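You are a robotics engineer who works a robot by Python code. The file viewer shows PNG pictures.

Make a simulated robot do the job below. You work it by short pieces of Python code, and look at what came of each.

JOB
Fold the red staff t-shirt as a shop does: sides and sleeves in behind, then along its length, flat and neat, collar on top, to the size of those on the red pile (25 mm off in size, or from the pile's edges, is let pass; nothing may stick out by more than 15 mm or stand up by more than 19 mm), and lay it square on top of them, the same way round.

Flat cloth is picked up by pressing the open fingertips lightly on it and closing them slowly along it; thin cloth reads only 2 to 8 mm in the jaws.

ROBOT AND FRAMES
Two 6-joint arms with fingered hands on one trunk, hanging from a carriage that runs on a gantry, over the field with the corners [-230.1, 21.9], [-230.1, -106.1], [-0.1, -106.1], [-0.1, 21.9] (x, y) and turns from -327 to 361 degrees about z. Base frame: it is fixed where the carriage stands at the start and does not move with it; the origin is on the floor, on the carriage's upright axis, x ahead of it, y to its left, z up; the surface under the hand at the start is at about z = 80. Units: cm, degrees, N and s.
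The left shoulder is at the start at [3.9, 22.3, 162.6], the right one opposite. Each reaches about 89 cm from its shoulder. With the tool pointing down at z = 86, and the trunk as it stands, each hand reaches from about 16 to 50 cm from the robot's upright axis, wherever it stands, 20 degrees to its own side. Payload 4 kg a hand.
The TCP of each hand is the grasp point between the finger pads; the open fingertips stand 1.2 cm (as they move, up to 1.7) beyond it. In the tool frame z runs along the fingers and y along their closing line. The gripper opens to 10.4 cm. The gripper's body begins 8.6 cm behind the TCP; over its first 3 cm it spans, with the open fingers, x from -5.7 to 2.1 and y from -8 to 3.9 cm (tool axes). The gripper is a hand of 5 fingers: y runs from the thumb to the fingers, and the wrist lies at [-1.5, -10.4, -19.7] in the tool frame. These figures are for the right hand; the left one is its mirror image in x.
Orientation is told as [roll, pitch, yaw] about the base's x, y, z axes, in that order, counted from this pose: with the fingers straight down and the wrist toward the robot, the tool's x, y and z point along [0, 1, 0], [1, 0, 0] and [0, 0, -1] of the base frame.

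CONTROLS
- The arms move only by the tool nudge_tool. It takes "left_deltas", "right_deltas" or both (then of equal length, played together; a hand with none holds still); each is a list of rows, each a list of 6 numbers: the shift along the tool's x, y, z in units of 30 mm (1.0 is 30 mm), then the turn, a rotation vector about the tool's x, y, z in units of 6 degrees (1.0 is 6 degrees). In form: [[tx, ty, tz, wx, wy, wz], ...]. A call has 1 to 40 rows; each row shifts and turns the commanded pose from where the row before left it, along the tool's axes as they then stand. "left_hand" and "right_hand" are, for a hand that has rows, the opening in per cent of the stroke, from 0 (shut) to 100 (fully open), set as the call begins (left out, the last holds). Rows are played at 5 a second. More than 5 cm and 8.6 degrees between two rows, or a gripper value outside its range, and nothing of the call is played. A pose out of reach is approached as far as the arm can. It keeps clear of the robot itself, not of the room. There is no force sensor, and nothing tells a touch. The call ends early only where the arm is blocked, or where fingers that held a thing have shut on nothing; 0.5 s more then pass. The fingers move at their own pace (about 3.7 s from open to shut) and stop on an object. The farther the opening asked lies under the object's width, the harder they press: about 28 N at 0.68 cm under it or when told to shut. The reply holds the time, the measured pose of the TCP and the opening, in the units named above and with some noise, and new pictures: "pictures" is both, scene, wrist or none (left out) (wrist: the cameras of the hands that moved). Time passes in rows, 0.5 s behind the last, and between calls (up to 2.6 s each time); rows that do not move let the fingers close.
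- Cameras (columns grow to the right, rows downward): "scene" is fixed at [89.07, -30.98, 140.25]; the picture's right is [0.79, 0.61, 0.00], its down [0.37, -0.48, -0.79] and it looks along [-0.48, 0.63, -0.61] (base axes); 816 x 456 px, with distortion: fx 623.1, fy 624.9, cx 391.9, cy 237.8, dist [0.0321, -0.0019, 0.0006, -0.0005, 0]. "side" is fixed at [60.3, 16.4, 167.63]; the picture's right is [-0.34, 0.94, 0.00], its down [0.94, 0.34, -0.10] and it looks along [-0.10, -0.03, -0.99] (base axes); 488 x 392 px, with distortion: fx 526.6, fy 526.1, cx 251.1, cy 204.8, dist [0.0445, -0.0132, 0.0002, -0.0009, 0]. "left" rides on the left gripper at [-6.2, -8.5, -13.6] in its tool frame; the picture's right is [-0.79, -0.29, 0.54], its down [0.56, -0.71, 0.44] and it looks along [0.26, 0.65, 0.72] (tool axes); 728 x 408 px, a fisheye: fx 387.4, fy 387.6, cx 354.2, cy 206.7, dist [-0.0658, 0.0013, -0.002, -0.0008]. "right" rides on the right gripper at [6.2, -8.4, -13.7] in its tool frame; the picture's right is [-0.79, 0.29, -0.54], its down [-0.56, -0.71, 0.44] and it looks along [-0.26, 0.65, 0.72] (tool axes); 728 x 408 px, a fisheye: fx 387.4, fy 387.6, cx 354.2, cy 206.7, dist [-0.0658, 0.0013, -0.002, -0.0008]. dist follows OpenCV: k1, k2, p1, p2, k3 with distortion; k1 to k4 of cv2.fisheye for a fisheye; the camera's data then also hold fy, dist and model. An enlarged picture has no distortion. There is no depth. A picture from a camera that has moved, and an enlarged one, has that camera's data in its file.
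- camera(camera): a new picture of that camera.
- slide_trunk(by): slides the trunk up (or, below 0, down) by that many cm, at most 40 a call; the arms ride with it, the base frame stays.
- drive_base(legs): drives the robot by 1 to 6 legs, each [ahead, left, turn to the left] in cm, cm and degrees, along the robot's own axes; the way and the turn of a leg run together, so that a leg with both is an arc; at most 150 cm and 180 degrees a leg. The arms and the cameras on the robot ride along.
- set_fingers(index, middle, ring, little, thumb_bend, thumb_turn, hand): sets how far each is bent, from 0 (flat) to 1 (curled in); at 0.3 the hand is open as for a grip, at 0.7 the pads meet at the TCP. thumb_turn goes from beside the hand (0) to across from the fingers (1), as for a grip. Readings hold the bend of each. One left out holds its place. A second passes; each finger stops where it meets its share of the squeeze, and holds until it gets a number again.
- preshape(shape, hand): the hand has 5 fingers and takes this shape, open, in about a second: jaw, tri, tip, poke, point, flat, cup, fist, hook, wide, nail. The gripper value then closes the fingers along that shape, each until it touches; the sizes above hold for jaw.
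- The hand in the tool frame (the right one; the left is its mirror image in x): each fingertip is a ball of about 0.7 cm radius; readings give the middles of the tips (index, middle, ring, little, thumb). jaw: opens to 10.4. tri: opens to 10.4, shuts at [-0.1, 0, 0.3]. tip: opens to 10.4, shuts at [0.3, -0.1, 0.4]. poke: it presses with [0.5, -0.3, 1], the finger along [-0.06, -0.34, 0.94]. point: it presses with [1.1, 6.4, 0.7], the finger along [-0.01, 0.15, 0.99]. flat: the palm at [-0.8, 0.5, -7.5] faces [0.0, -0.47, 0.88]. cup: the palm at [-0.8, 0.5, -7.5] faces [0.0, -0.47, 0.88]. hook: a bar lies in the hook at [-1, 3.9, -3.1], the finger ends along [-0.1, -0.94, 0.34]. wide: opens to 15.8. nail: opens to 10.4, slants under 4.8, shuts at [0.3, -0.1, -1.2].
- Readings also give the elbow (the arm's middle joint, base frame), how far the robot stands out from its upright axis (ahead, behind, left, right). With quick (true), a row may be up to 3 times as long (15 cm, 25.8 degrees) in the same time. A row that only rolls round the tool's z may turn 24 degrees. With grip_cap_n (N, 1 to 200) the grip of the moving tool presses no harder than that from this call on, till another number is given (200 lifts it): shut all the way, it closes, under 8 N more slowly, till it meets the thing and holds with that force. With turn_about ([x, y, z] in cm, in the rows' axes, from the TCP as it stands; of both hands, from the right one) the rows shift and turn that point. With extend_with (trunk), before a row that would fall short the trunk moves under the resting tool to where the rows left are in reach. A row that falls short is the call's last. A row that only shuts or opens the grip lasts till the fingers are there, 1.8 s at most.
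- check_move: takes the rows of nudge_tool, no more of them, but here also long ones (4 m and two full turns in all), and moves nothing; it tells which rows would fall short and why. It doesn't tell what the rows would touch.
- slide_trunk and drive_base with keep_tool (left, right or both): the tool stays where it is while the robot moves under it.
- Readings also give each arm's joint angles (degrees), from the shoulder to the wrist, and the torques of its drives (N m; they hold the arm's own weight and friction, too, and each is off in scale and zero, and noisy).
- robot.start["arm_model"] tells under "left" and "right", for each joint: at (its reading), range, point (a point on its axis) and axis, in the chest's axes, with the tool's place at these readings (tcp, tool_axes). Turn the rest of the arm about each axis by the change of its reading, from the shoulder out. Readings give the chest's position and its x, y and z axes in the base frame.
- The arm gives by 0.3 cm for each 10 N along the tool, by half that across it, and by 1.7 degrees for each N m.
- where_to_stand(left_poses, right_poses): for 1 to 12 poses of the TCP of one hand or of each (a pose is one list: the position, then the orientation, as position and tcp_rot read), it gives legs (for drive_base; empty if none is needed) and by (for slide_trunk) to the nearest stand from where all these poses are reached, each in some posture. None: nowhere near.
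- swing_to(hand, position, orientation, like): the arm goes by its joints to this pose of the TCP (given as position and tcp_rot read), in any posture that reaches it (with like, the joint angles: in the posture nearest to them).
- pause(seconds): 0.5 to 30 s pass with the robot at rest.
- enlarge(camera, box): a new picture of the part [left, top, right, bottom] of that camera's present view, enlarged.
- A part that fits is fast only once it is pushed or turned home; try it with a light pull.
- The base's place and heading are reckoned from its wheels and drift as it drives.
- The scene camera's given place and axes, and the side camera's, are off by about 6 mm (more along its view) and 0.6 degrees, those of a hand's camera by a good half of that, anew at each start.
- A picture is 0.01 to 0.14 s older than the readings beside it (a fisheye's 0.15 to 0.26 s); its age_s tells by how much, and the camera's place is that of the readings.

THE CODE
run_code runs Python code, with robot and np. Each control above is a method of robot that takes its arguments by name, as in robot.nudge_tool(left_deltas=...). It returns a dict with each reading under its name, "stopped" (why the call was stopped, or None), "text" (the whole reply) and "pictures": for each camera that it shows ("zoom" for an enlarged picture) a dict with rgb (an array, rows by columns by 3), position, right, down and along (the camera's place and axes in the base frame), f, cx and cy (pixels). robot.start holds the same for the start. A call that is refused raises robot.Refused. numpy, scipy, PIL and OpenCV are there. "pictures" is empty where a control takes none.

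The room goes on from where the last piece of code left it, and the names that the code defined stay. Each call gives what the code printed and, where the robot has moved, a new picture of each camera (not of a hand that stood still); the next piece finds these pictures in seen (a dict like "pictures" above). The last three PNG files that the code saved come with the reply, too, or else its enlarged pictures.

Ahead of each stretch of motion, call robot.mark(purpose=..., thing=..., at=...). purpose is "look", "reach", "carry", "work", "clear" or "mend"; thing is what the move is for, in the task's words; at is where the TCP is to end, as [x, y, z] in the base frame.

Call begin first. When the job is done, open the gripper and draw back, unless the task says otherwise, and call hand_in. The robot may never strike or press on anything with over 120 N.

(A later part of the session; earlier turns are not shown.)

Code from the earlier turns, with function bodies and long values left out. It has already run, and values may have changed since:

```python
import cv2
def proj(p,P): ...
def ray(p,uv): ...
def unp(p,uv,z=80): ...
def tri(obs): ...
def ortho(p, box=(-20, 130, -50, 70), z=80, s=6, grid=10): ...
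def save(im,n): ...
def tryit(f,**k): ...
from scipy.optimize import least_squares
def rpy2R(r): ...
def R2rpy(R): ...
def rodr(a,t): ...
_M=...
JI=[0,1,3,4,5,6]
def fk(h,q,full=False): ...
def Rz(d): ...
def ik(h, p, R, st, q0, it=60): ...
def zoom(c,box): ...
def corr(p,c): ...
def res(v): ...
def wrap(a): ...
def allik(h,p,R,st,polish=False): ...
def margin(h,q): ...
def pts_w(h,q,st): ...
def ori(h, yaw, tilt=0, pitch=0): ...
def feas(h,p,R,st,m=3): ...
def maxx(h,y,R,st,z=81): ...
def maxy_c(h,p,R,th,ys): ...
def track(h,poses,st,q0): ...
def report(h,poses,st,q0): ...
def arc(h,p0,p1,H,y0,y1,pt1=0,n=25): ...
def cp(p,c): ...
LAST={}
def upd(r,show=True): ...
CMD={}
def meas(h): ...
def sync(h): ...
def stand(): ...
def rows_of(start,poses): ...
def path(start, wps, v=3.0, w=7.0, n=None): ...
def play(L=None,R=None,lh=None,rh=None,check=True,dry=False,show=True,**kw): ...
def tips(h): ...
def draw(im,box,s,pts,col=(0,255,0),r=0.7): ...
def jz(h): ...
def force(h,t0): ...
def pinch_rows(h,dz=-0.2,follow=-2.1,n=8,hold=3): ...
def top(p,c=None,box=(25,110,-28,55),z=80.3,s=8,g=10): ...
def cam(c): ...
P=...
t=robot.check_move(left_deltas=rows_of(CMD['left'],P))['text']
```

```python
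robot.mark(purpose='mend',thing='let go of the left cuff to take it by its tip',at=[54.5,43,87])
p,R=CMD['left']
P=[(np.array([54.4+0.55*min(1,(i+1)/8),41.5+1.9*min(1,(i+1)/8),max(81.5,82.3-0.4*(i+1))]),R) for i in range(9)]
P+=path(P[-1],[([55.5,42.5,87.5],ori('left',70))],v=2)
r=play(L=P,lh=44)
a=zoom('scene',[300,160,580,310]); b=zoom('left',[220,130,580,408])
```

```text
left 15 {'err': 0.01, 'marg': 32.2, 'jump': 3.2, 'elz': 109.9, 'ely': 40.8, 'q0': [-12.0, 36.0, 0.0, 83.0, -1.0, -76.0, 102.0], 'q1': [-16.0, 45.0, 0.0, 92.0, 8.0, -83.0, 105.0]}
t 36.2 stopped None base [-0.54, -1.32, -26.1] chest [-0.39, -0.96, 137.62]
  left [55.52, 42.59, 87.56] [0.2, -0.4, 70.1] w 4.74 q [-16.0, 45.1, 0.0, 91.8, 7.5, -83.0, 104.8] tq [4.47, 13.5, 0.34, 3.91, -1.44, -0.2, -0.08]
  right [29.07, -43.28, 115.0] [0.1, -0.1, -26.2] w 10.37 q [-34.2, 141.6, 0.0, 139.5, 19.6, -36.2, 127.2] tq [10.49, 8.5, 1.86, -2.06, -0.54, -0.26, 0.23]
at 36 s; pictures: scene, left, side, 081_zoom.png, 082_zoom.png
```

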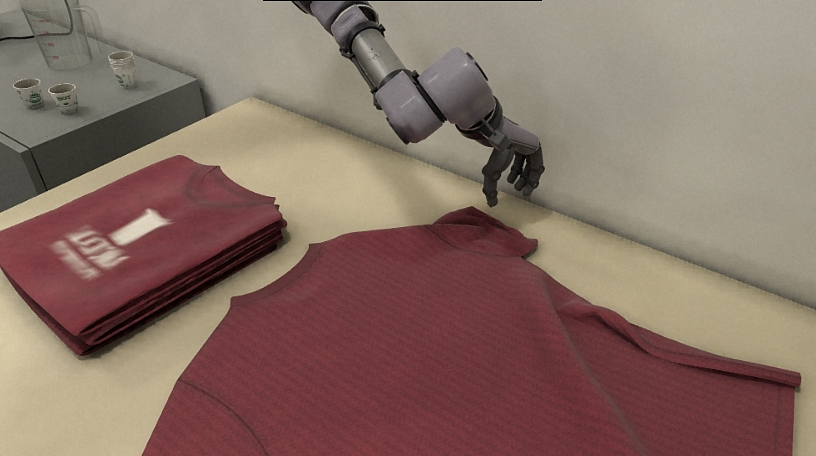

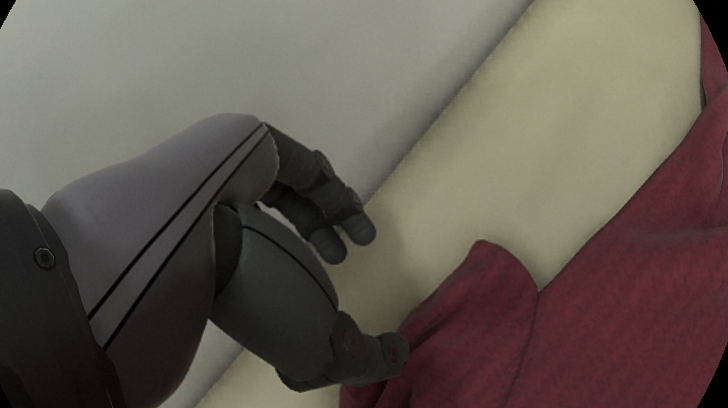

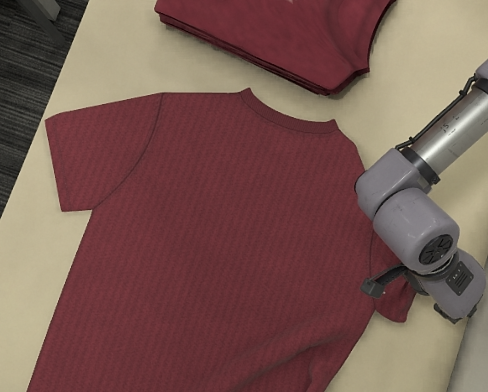

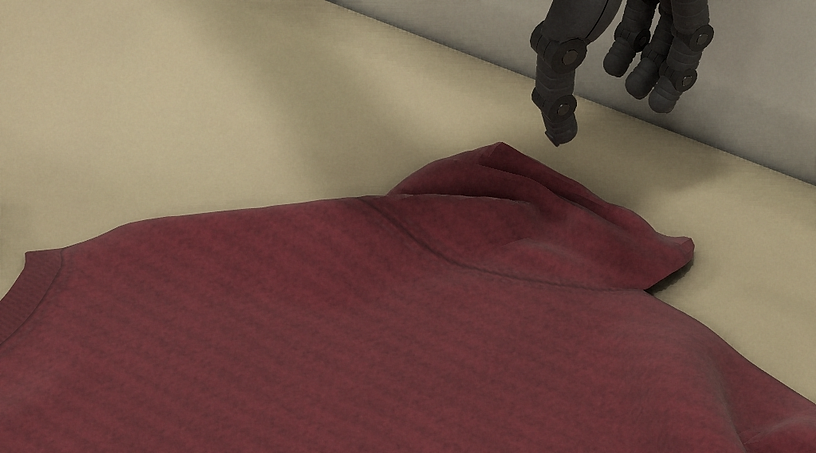

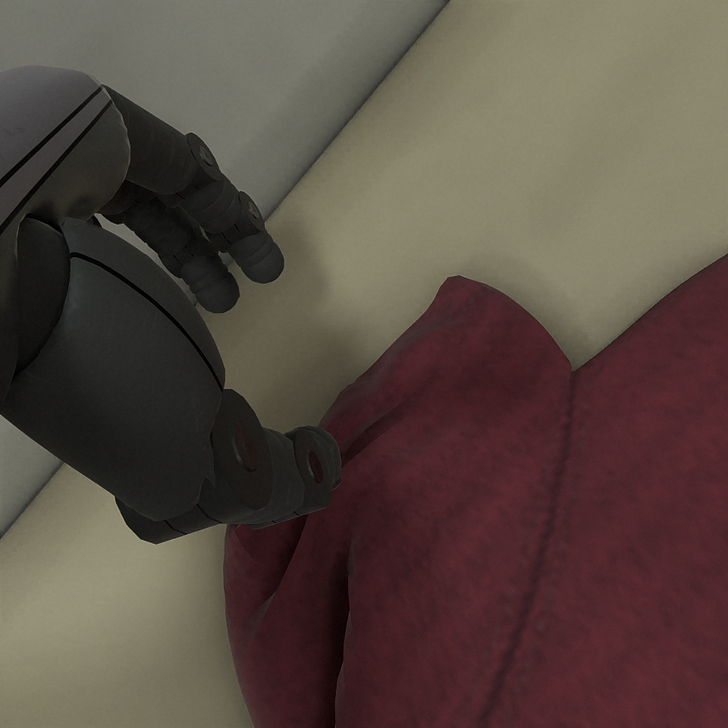

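```python
def enh(im,lo=2,hi=99.5):
    im=im.astype('f4'); m=(im[...,0]>1.35*im[...,1])
    g=cv2.GaussianBlur(im.sum(2),(0,0),0.8); a,b=np.percentile(g[m],[lo,hi])
    o=np.clip((g-a)/(b-a),0,1)*230+15
    out=np.stack([o,o*0.8,o*0.8],-1); out[~m]=im[~m]*np.array([0.4,0.6,0.7]); return out.astype('u1')
a=zoom('scene',[415,195,545,268]); b=zoom('left',[320,260,470,408])
save(enh(a['rgb']),'a.png'); save(enh(b['rgb']),'b.png')
box=(30,70,20,54); save(np.hstack([enh(ortho(cp(zoom('scene',[300,160,580,310]),'scene'),box,81,16,0)),enh(ortho(cam('left'),box,81,16,0))]),'c.png')
```

```text
at 36 s; pictures: a.png, b.png, c.png
```

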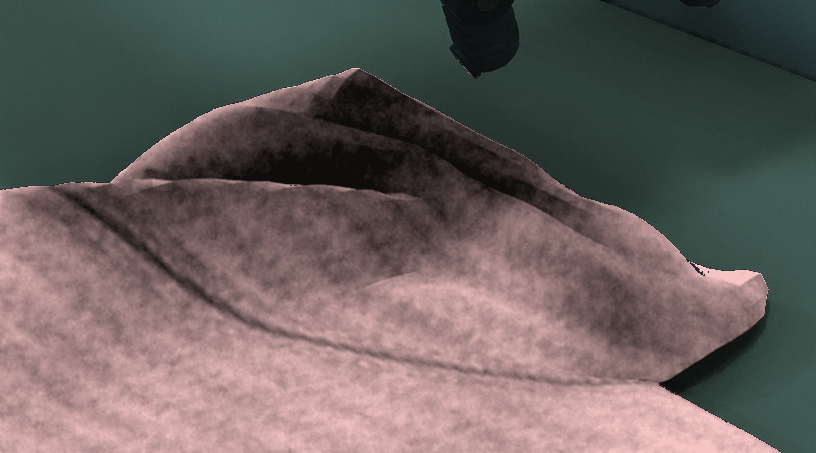

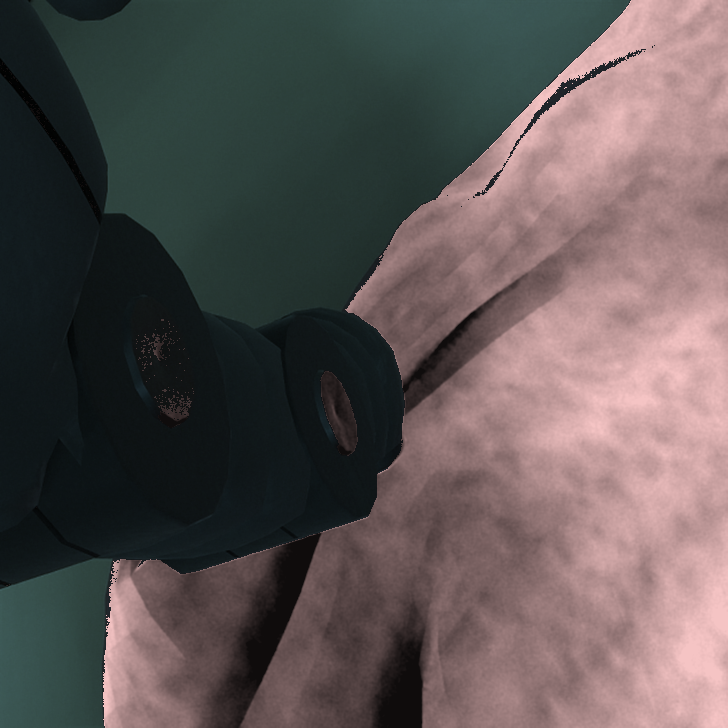

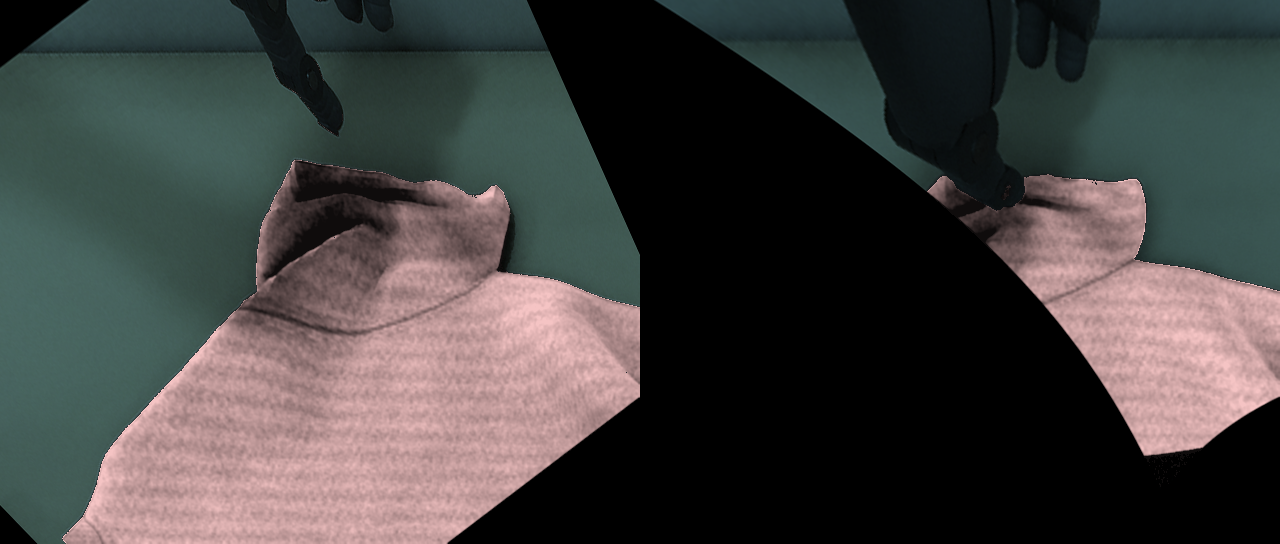

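```python
za=zoom('scene',[415,195,545,268]); zb=zoom('left',[320,260,470,408])
print(tri([(cp(za,'scene'),(357,68)),(zb,(118,560))]))
for z in (81,82,83): print(z,unp(cp(za,'scene'),[(357,68),(312,112),(230,108),(530,160),(765,275)],z)[:,:2].round(1).tolist())
g0=(np.array([50.0,42.8,81.9]),ori('left',80))
ARC=[([49.6,43,86],ori('left',78)),([49.3,41.5,95],ori('left',62)),([49.3,35,100],ori('left',45)),([49.3,27,100],ori('left',38)),([49.3,17,96],ori('left',38)),([49.3,9.5,89.5],ori('left',42)),([49.3,6,84],ori('left',48,0,5))]
Pa=path(CMD['left'],[([51.5,42.8,86],ori('left',77)),g0],v=1.8)
Pb=path(g0,ARC,v=2.6)
print(len(Pa),len(Pb),report('left',Pa+Pb,stand(),LAST['left_joint angles']))
print(robot.check_move(left_deltas=rows_of(CMD['left'],Pa+Pb))['text'])
for q in track('left',Pa+Pb,stand(),LAST['left_joint angles'])[0][::3]: print(q.round(0),pts_w('left',q,stand())[3].round(0).tolist())
```

```text
(array([49.47018429, 42.35981142, 82.27986718]), [0.17317257094783284, 0.17317257094783406])
81 [[48.4, 44.0], [48.5, 41.6], [46.7, 40.4], [54.1, 43.2], [61.1, 42.5]]
82 [[49.1, 42.7], [49.2, 40.3], [47.4, 39.2], [54.7, 41.9], [61.6, 41.2]]
83 [[49.8, 41.5], [49.9, 39.1], [48.1, 38.0], [55.3, 40.6], [62.1, 40.0]]
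8 26 {'err': np.float64(8.05), 'marg': np.float64(8.1), 'jump': np.float64(18.5), 'elz': np.float64(103.1), 'ely': np.float64(49.2), 'q0': [-17.0, 45.0, 0.0, 93.0, 8.0, -83.0, 106.0], 'q1': [-2.0, -15.0, 0.0, 87.0, -57.0, -76.0, 82.0]}
left hand would fall short: row 14, 15, 16, 17 (row 14: the arm can't take that pose from this posture; short by 2.4 cm and 4.0 degrees; another posture of the arm reaches the last pose; with extend_with the robot looks for a place from which the rows are in reach)
left fingertips at the last pose, as now bent (base frame): [[52.0, 7.8, 83.9], [50.7, 9.0, 83.9], [49.3, 10.2, 84.2], [47.7, 11.6, 85.5], [47.3, 3.8, 83.5]]
[-17.  45.   0.  93.   8. -83. 106.] [20.0, 41.0, 114.0]
[-21.  44.   0.  95.   8. -86. 114.] [18.0, 42.0, 114.0]
[-19.  39.   0.  90.   3. -83. 114.] [17.0, 39.0, 111.0]
[-23.  42.   0.  94.   6. -85. 116.] [17.0, 41.0, 113.0]
[-48.  73.   0. 113.  23. -77. 136.] [23.0, 49.0, 129.0]
[-36.  60.   0. 125.  21. -94. 114.] [19.0, 47.0, 122.0]
[-35.  60.   0. 132.  15. -93. 107.] [20.0, 47.0, 122.0]
[ -21.   39.    0.  132.   -1. -100.   82.] [16.0, 40.0, 112.0]
[ -9.  11.   0. 124. -24. -98.  60.] [14.0, 24.0, 104.0]
[ -6.  -4.   0. 114. -37. -90.  59.] [12.0, 15.0, 103.0]
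[ -4. -12.   0. 100. -48. -81.  69.] [11.0, 10.0, 104.0]
[ -2. -15.   0.  87. -57. -76.  82.] [11.0, 9.0, 104.0]
at 36 s; pictures: scene, side, 088_zoom.png, 089_zoom.png
```

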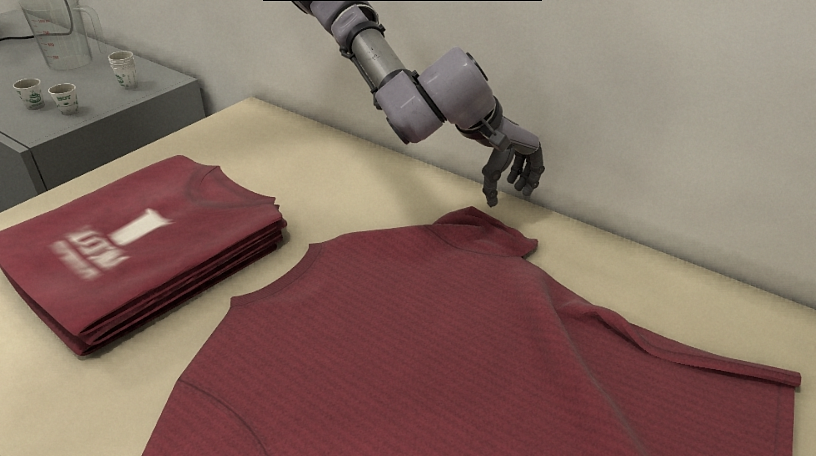

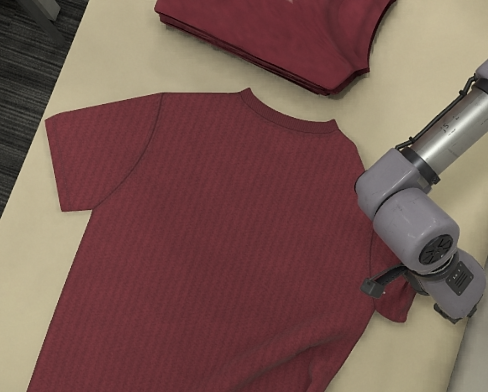

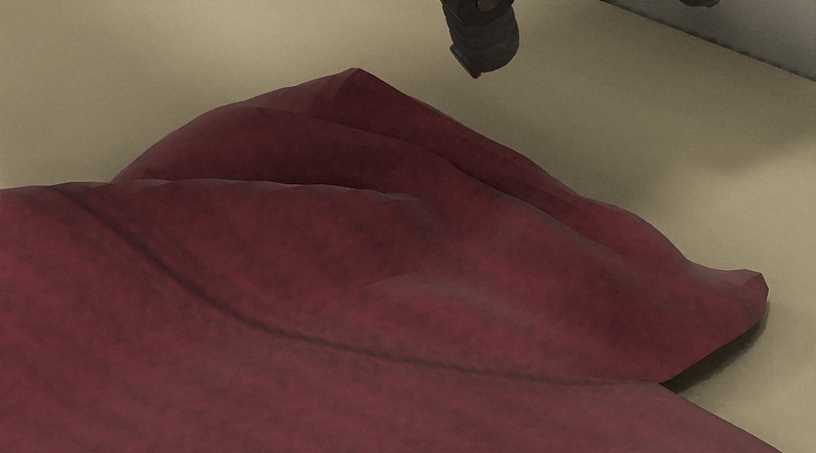

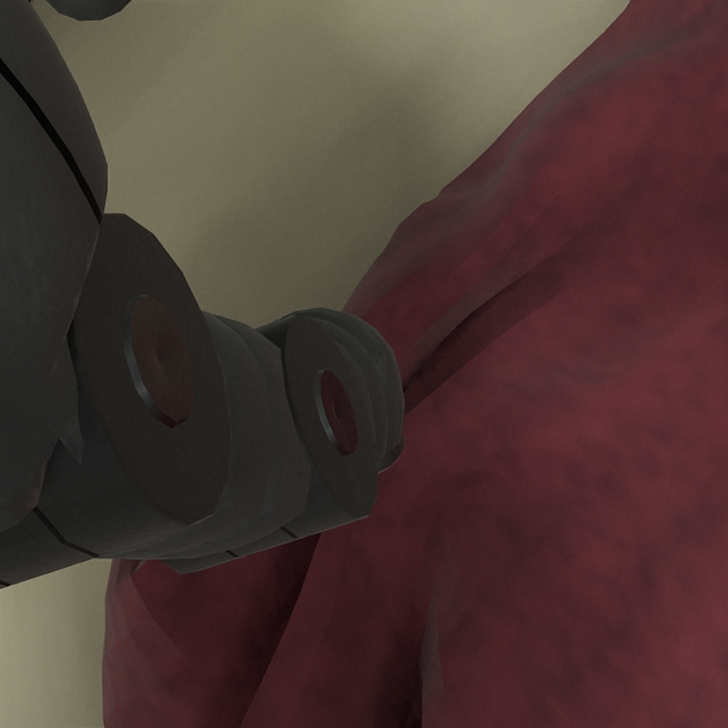

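```python
def opt_oris(h,pts,st,q0,o0,pref=None,q2min=-8,elymax=42,elzmin=93,wp=0.3):
    # pts: positions; returns (yaw,tilt,pitch) per point
    out=[];q=np.array(q0,float);o=np.array(o0,float); rg=_M[h]['rg']
    for i,p in enumerate(pts):
        def f(x):
            qq,e=ik(h,p,ori(h,*x),st,q,40); el=pts_w(h,qq,st)[3]
            lo=rg[:,0]+10; hi=rg[:,1]-10; lo[1]=q2min; lo[3]=25
            r=[e*30,*(np.maximum(0,lo-qq)[JI]*2),*(np.maximum(0,qq-hi)[JI]*2),max(0,el[1]-elymax)*5,max(0,elzmin-el[2])*5,*((x-o)*0.3),*((qq-q)[JI]*0.1)]
            if pref is not None: r+=list((x-np.array(pref[i]))*wp)
            return np.array(r)
        s=least_squares(f,o+0.01,diff_step=None,x_scale=10,jac=lambda x:np.array([(f(x+d)-f(x-d))/2 for d in np.eye(3)]).T,max_nfev=25)
        o=s.x; q,e=ik(h,p,ori(h,*o),st,q); out.append(o.copy())
        print(p,o.round(0),q.round(0),pts_w(h,q,st)[3].round(0),round(e,2))
    return out
pts=[[49.6,43,86],[49.3,41.5,95],[49.3,35,100],[49.3,27,100],[49.3,17,96],[49.3,9.5,89.5],[49.3,5,84]]
q0=track('left',Pa,stand(),LAST['left_joint angles'])[0][-1]
oo=opt_oris('left',pts,stand(),q0,[80,0,0],pref=[[75,0,10],[70,0,25],[65,0,30],[60,0,25],[55,0,15],[50,0,10],[50,0,5]])
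ARC=[(p,ori('left',*o)) for p,o in zip(pts,oo)]
Pb=path(g0,ARC,v=2.6)
print(len(Pa),len(Pb),report('left',Pa+Pb,stand(),LAST['left_joint angles']))
print(robot.check_move(left_deltas=rows_of(CMD['left'],Pa+Pb))['text'])
```

```text
[49.6, 43, 86] [78.  0.  5.] [-23.  41.   0.  97.   0. -89. 115.] [ 16.  41. 113.] 0.0
[49.3, 41.5, 95] [75.  1. 16.] [ -25.   44.    0.  110.   -9. -104.  112.] [ 17.  42. 114.] 0.0
[49.3, 35, 100] [66. -3. 22.] [ -21.   31.    0.  119.  -30. -105.   97.] [ 14.  37. 109.] 0.0
[49.3, 27, 100] [63. -3. 22.] [ -11.   11.    0.  117.  -48. -100.   81.] [ 13.  25. 104.] 0.0
[49.3, 17, 96] [59. -2. 17.] [ -5.  -7.   0. 108. -60. -91.  77.] [ 11.  14. 103.] 0.0
[49.3, 9.5, 89.5] [53. -1. -3.] [ -1. -10.   0. 102. -43. -91.  74.] [ 13.  11. 104.] 0.0
[49.3, 5, 84] [ 50.  -2. -13.] [  1.  -9.   0.  93. -32. -87.  75.] [ 14.  11. 104.] 0.01
8 26 {'err': np.float64(0.02), 'marg': np.float64(7.9), 'jump': np.float64(8.7), 'elz': np.float64(103.1), 'ely': np.float64(42.4), 'q0': [-17.0, 45.0, 0.0, 93.0, 8.0, -83.0, 106.0], 'q1': [1.0, -9.0, 0.0, 93.0, -32.0, -87.0, 75.0]}
every row is in reach
left fingertips at the last pose, as now bent (base frame): [[51.8, 6.7, 82.9], [50.4, 7.9, 82.9], [49.1, 9.1, 83.1], [47.7, 10.8, 84.3], [47.3, 2.7, 84.4]]
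at 36 s; pictures: scene, side
```

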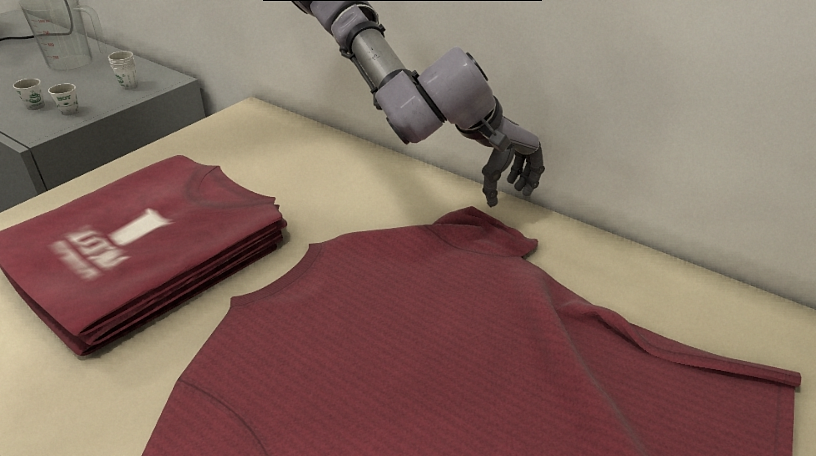

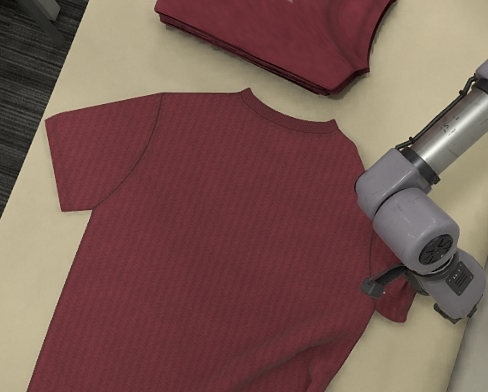

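```python
g0=(np.array([50.1,42.9,81.8]),ori('left',80))
Pa=path(CMD['left'],[([51.0,42.9,85.5],ori('left',78)),g0],v=1.6)
robot.mark(purpose='reach',thing='tip of the left sleeve of the red t-shirt',at=[50.1,42.9,81.8])
r=play(L=Pa,lh=27); print(tips('left').round(1))
a=zoom('scene',[400,165,550,268]); b=zoom('left',[280,200,480,400])
```

```text
left 8 {'err': 0.02, 'marg': 29.4, 'jump': 3.2, 'elz': 110.9, 'ely': 41.9, 'q0': [-17.0, 45.0, 0.0, 93.0, 8.0, -83.0, 106.0], 'q1': [-19.0, 38.0, 0.0, 88.0, 3.0, -82.0, 114.0]}
t 38.4 stopped None base [-0.54, -1.32, -26.1] chest [-0.4, -0.96, 137.62]
  left [50.09, 42.97, 81.9] [0.1, 0.2, 79.8] w 2.78 q [-18.9, 38.5, 0.0, 88.2, 3.2, -82.4, 113.7] tq [2.76, 12.46, 0.3, 4.44, -1.46, -0.27, -0.02]
  right [29.05, -43.27, 115.0] [0.1, -0.1, -26.2] w 10.37 q [-34.2, 141.6, 0.0, 139.5, 19.6, -36.2, 127.2] tq [10.4, 7.73, 1.77, -2.1, -0.54, -0.23, 0.24]
[[51.1 44.9 81.5]
 [49.5 45.2 81.5]
 [47.7 45.5 81.9]
 [45.7 46.1 83.1]
 [49.6 40.8 81.5]]
at 38 s; pictures: scene, left, side, 095_zoom.png, 096_zoom.png
```

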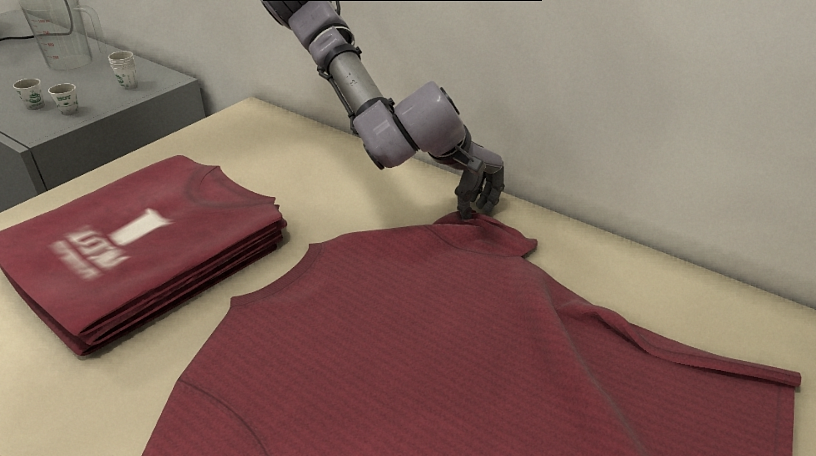

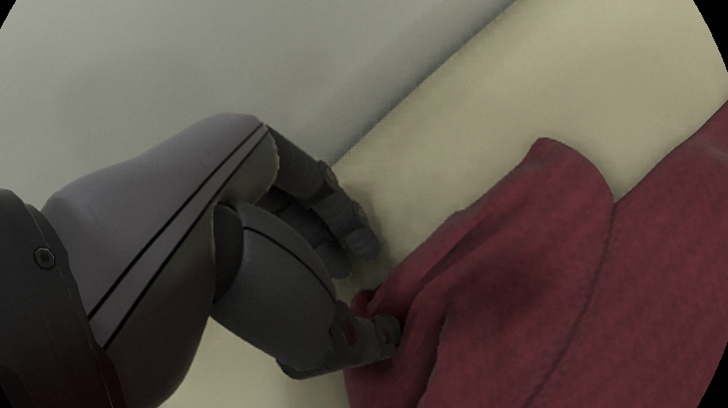

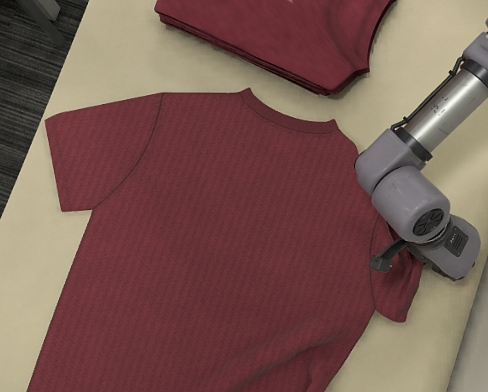

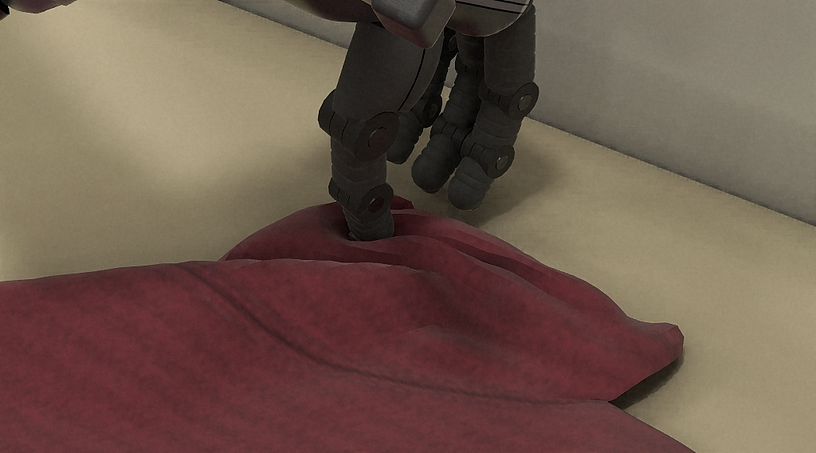

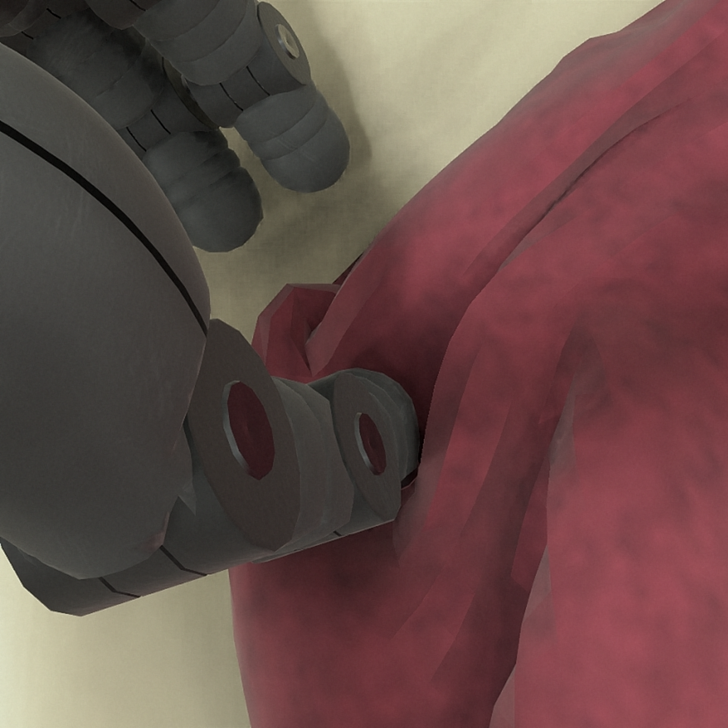

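```python
r=play(L=pinch_rows('left',dz=-0.35,follow=-1.1,n=5,hold=3),lh=0,check=False); print(r['left_fingertips'])
robot.mark(purpose='work',thing='fold the left side and sleeve of the red t-shirt in',at=[49.3,41.5,95])
r=play(L=path(CMD['left'],ARC[:2],v=2.2))
a=zoom('scene',[290,90,600,330]); b=zoom('left',[260,180,520,408])
```

```text
t 40.4 stopped None base [-0.54, -1.33, -26.1] chest [-0.38, -0.97, 137.62]
  left [49.91, 41.9, 81.58] [0.1, 0.2, 79.8] w 0.0 q [-18.2, 36.7, 0.0, 88.4, 1.4, -83.2, 113.4] tq [3.27, 10.62, 0.29, 3.69, -1.27, -0.25, -0.09]
  right [29.07, -43.28, 115.0] [0.1, -0.1, -26.2] w 10.37 q [-34.2, 141.6, 0.0, 139.5, 19.5, -36.2, 127.2] tq [10.5, 8.12, 1.76, -2.05, -0.56, -0.24, 0.23]
[[-0.6, 0.34, 0.55], [0.99, 0.36, 0.41], [2.58, -0.13, -0.08], [4.33, 0.05, -1.23], [0.1, -0.83, 0.41]]
left 9 {'err': 0.01, 'marg': 10.8, 'jump': 3.6, 'elz': 110.6, 'ely': 42.4, 'q0': [-19.0, 37.0, 0.0, 89.0, 1.0, -84.0, 114.0], 'q1': [-25.0, 44.0, 0.0, 110.0, -9.0, -104.0, 113.0]}
t 42.6 stopped None base [-0.54, -1.32, -26.1] chest [-0.4, -0.98, 137.62]
  left [49.32, 41.51, 95.1] [1.1, -16.6, 74.3] w 0.0 q [-25.2, 44.1, 0.0, 110.6, -8.5, -104.3, 112.6] tq [3.24, 10.8, 0.3, 4.11, -1.72, -0.42, -0.11]
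  right [29.05, -43.29, 115.0] [0.1, -0.1, -26.2] w 10.37 q [-34.2, 141.6, 0.0, 139.6, 19.6, -36.2, 127.2] tq [10.58, 8.1, 1.82, -1.98, -0.54, -0.25, 0.23]
at 43 s; pictures: scene, left, side, 100_zoom.png, 101_zoom.png
```

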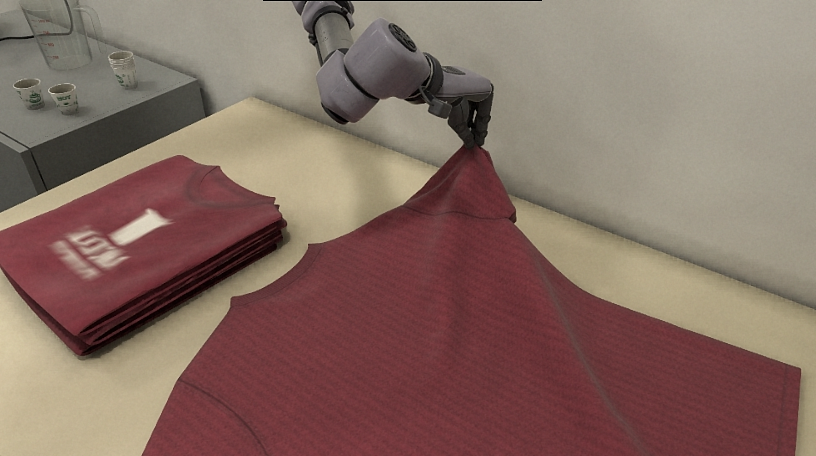

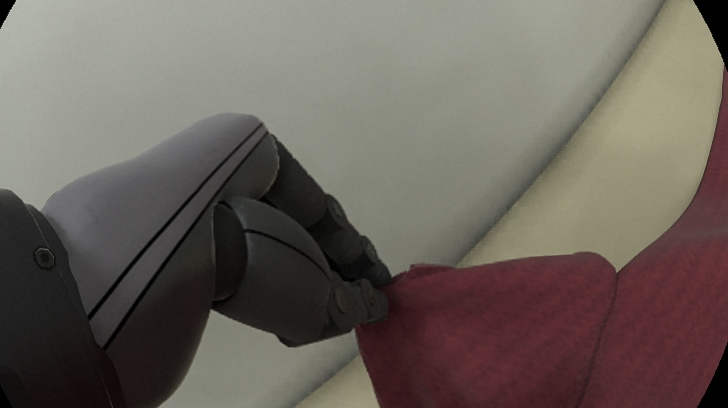

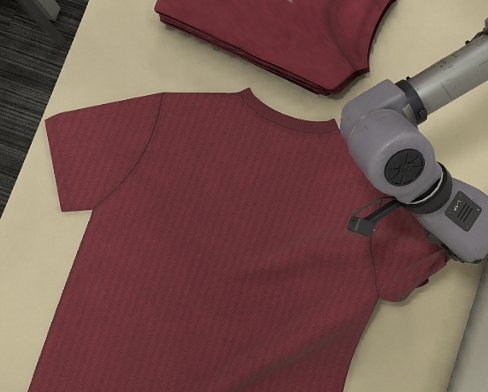

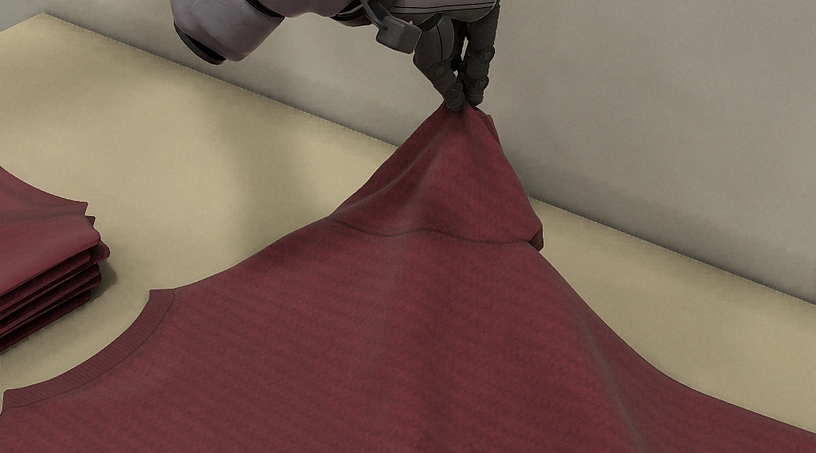

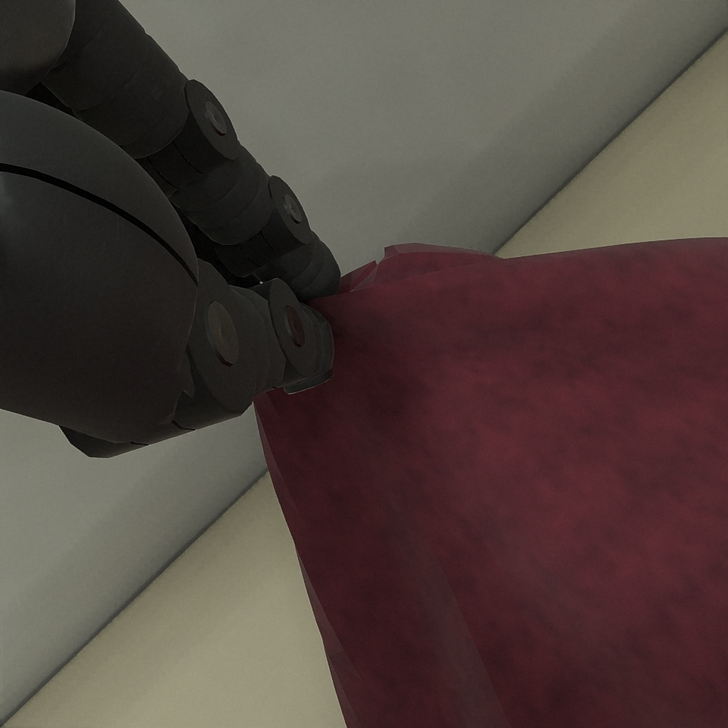

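```python
za=a; zs_=zoom('side',[330,170,488,330]); zl=zoom('left',[480,200,700,408])
save(enh(zs_['rgb']),'a.png'); save(enh(zl['rgb']),'b.png'); save(enh(za['rgb']),'c.png')
```

```text
at 43 s; pictures: a.png, b.png, c.png
```

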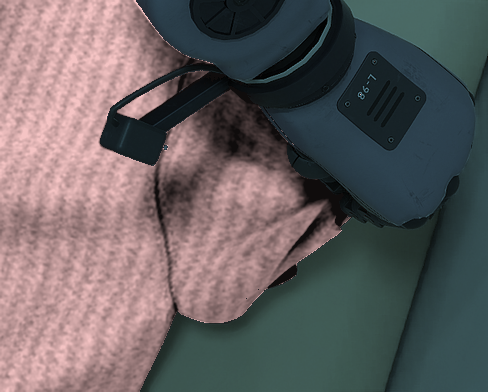

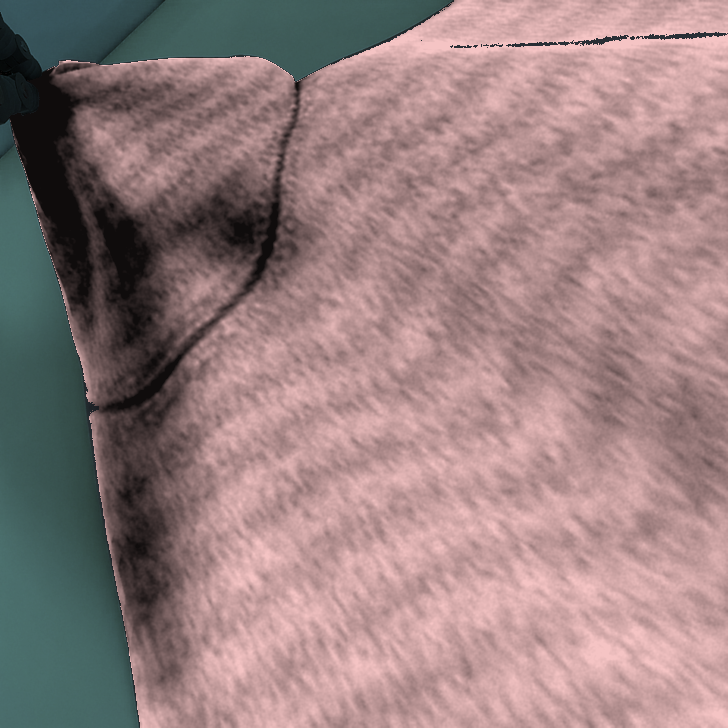

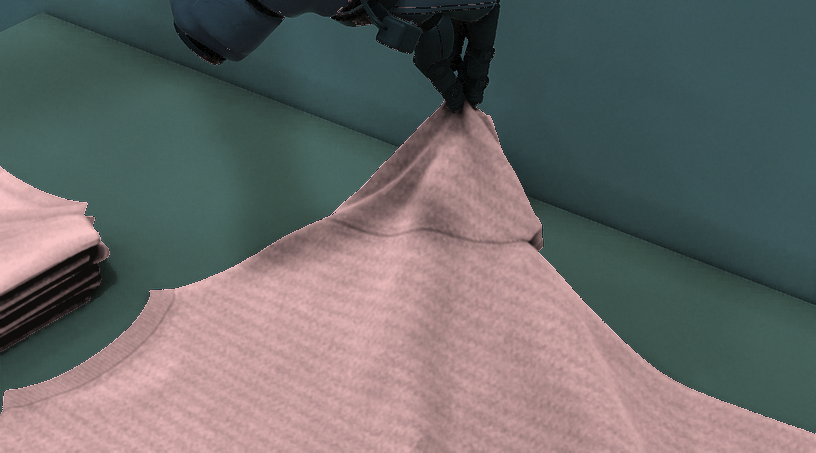

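```python
A_,e1=tri([(cp(za,'scene'),(529,241)),(cp(zs_,'side'),(177,313)),(zl,(298,81))]); B_,e2=tri([(cp(za,'scene'),(331,216)),(zl,(90,408))])
pp=tips('left')[[0,1,4]].mean(0); print(A_.round(1),e1,B_.round(1),e2,pp.round(1))
dA=np.linalg.norm(A_-pp); dB=np.linalg.norm(B_-pp); print(dA,dB,np.linalg.norm(A_-B_))
s=least_squares(lambda x:[np.linalg.norm(x-[61.1,38.6])-dA,np.linalg.norm(x-[38.2,34.5])-dB],[50,48]); print('material point',s.x)
```

```text
[58.9 36.  87.8] [0.05567136284455732, 0.06978404118400762, 0.01601682384112576] [41.9 33.5 84.5] [0.25484166453247503, 0.2548416645324996] [49.2 41.7 94.7]
13.162657813131169 14.949110132894885 17.45521715756542
material point [49.32593306 44.4844633 ]
at 43 s; pictures: none, as the robot has not moved
```

```python
W=[([50,35,97],ori('left',68,0,20)),([50.5,27,97],ori('left',66,0,20)),([51,18,93.3],ori('left',64,0,15)),([51.3,11.8,87.5],ori('left',62,0,5)),([51.3,10.2,84.5],ori('left',62,0,4))]
P=path(CMD['left'],W,v=2.4)
t=robot.check_move(left_deltas=rows_of(CMD['left'],P))['text']; print(t[:200])
if 'every row' in t:
    robot.mark(purpose='work',thing='fold the left side and sleeve of the red t-shirt in',at=[51.3,10.2,84.5])
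    r=play(L=P)
    save(np.hstack([top(cam('scene'),'scene'),top(cam('side'),'side')]),'a.png')
    save(zoom('side',[200,100,380,320])['rgb'],'b.png')
```

```text
every row is in reach
left fingertips at the last pose, as now bent (base frame): [[52.0, 10.4, 84.1], [50.6, 11.1, 84.1], [49.0, 11.4, 84.6], [47.5, 12.3, 85.8], [50.9, 9.7, 84.2]]
left 19 {'err': 0.01, 'marg': 9.6, 'jump': 6.7, 'elz': 103.1, 'ely': 41.4, 'q0': [-24.0, 42.0, 0.0, 111.0, -11.0, -105.0, 111.0], 'q1': [3.0, -9.0, 0.0, 85.0, -50.0, -87.0, 91.0]}
t 47.3 stopped None base [-0.54, -1.32, -26.1] chest [-0.39, -0.96, 137.62]
  left [51.35, 10.27, 84.53] [0.2, -4.4, 61.9] w 0.0 q [2.8, -8.4, 0.0, 84.3, -49.9, -87.3, 90.9] tq [9.07, -1.34, 0.31, 6.88, -1.49, 0.0, -0.09]
  right [29.06, -43.27, 115.0] [0.1, -0.1, -26.2] w 10.37 q [-34.2, 141.6, 0.0, 139.5, 19.6, -36.2, 127.2] tq [10.53, 7.72, 1.82, -2.04, -0.56, -0.24, 0.21]
at 49 s; pictures: scene, left, side, a.png, b.png
```

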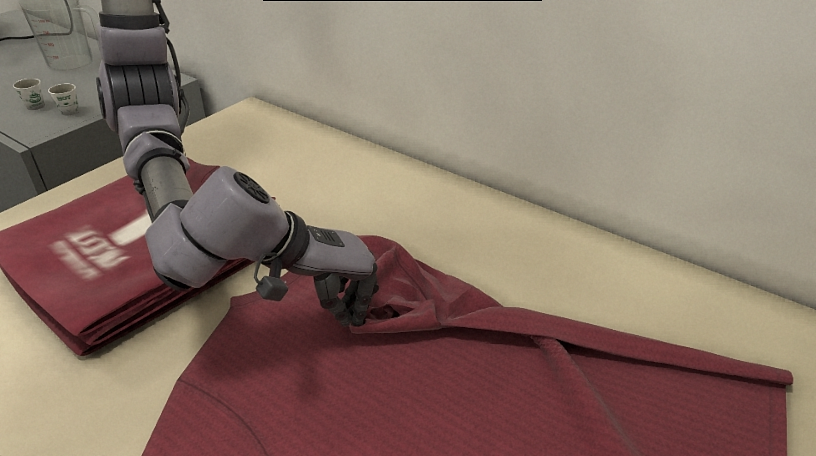

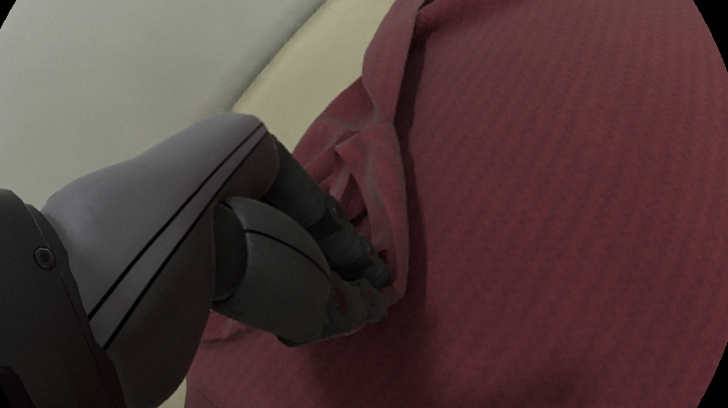

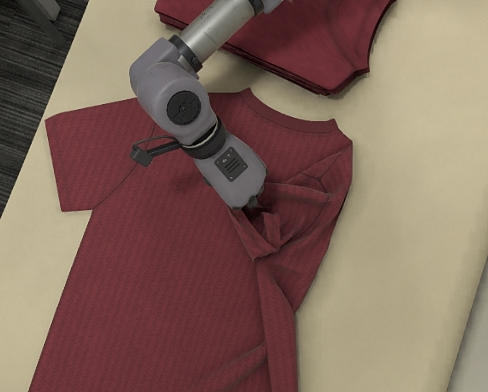

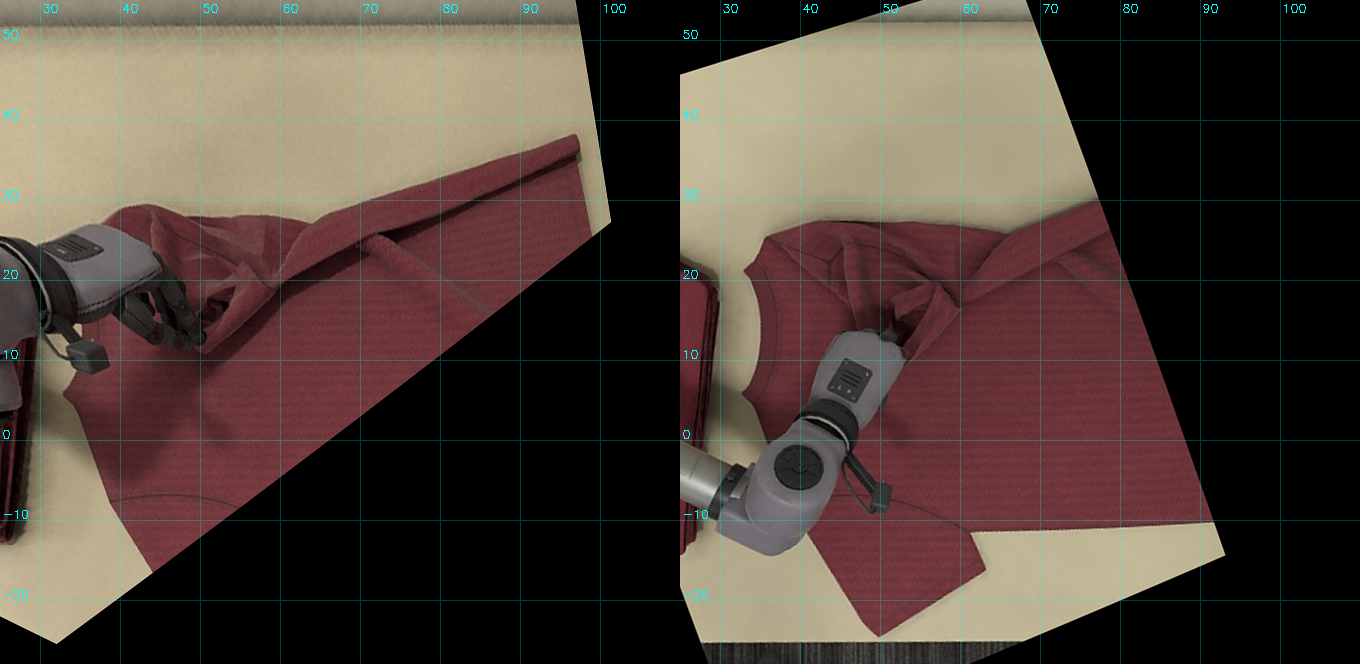

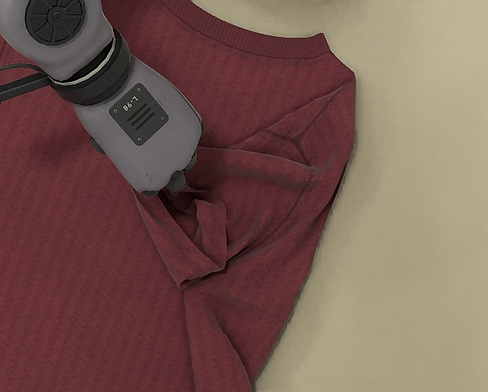

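```python
P=path(CMD['left'],[([51.2,8.8,82.8],ori('left',62,0,0))],v=1.0)
r=play(L=P,show=False)
robot.mark(purpose='clear',thing='left sleeve of the red t-shirt',at=[58,5,95])
p,R=CMD['left']
P=[(p+np.array([-0.1,-0.35,0.0])*(i+1),R) for i in range(5)]
P+=path(P[-1],[([51,5.5,86],ori('left',55,0,-5)),([60,2,98],ori('left',10,0,-5))],v=3)
t=robot.check_move(left_deltas=rows_of(CMD['left'],P))['text']; print(t[:200])
if 'every row' in t:
    r=play(L=P,lh=35)
    save(np.hstack([top(cam('scene'),'scene'),top(cam('side'),'side')]),'a.png')
    save(zoom('side',[200,100,380,320])['rgb'],'b.png')
```

```text
left 5 {'err': 0.01, 'marg': 14.4, 'jump': 1.3, 'elz': 103.8, 'ely': 10.6, 'q0': [3.0, -9.0, 0.0, 84.0, -49.0, -87.0, 91.0], 'q1': [4.0, -9.0, 0.0, 82.0, -46.0, -86.0, 92.0]}
left hand would fall short: row 8, 9, 10 (row 8: the arm would meet the robot's body; short by 1.7 cm and 5.0 degrees; another posture of the arm reaches the last pose; with extend_with the robot look
at 53 s; pictures: scene, left, side
```

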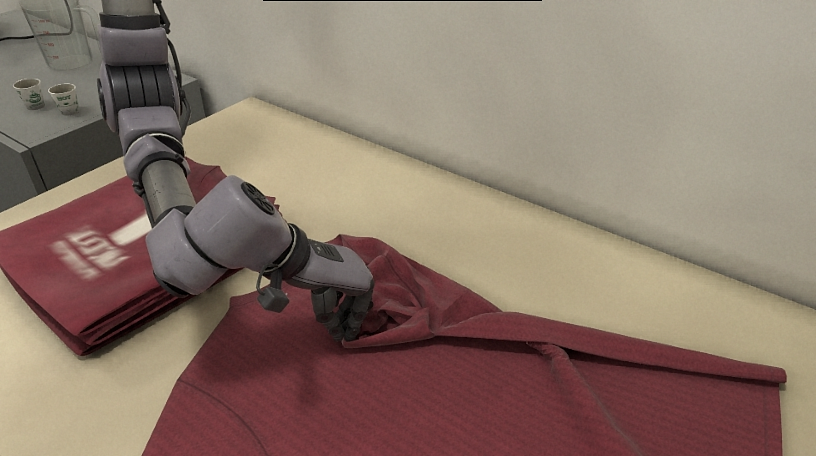

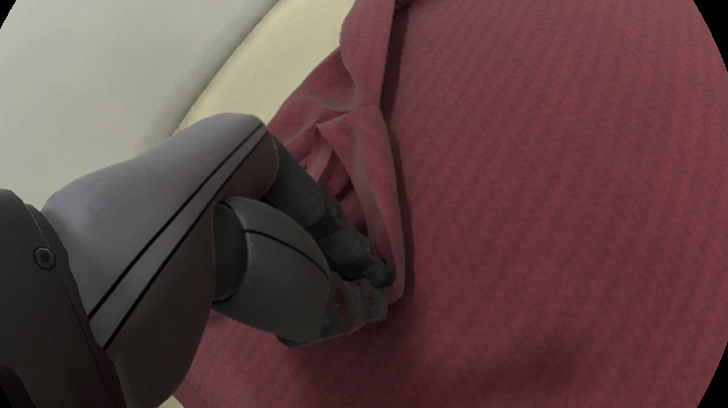

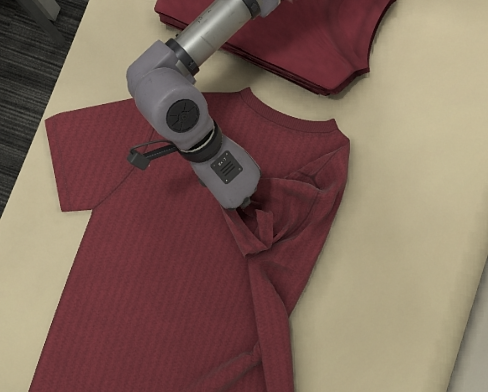

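```python
p,R=CMD['left']
P=[(p+np.array([-0.05,-0.25,0.0])*(i+1),R) for i in range(5)]
P+=path(P[-1],[([52,7.5,86.5],ori('left',55,0,-5)),([62,6,98],ori('left',0,0,-5))],v=3)
t=robot.check_move(left_deltas=rows_of(CMD['left'],P))['text']; print(t[:200])
if 'every row' in t:
    robot.mark(purpose='clear',thing='left sleeve of the red t-shirt',at=[62,6,98])
    r=play(L=P,lh=30)
    save(np.hstack([top(cam('scene'),'scene'),top(cam('side'),'side')]),'a.png')
    save(zoom('side',[200,100,380,320])['rgb'],'b.png')
```

```text
every row is in reach
left fingertips at the last pose, as now bent (base frame): [[62.4, 5.5, 97.5], [62.4, 7.1, 97.5], [61.9, 8.7, 98.1], [62.2, 10.4, 99.2], [61.3, 6.2, 97.8]]
left 17 {'err': 0.01, 'marg': 12.8, 'jump': 7.9, 'elz': 103.9, 'ely': 14.7, 'q0': [4.0, -9.0, 0.0, 82.0, -46.0, -86.0, 92.0], 'q1': [16.0, 5.0, 0.0, 102.0, -8.0, -89.0, 24.0]}
t 60.8 stopped None base [-0.54, -1.32, -26.1] chest [-0.38, -0.97, 137.62]
  left [62.07, 6.1, 98.01] [0.2, 5.0, 0.0] w 3.26 q [16.0, 5.5, 0.0, 101.8, -8.3, -88.8, 24.0] tq [13.32, 2.91, 0.27, 6.81, -1.08, 0.54, -0.04]
  right [29.07, -43.28, 115.01] [0.1, -0.1, -26.2] w 10.37 q [-34.2, 141.6, 0.0, 139.5, 19.5, -36.3, 127.2] tq [10.7, 8.61, 1.82, -2.11, -0.5, -0.23, 0.22]
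at 61 s; pictures: scene, left, side, a.png, b.png
```

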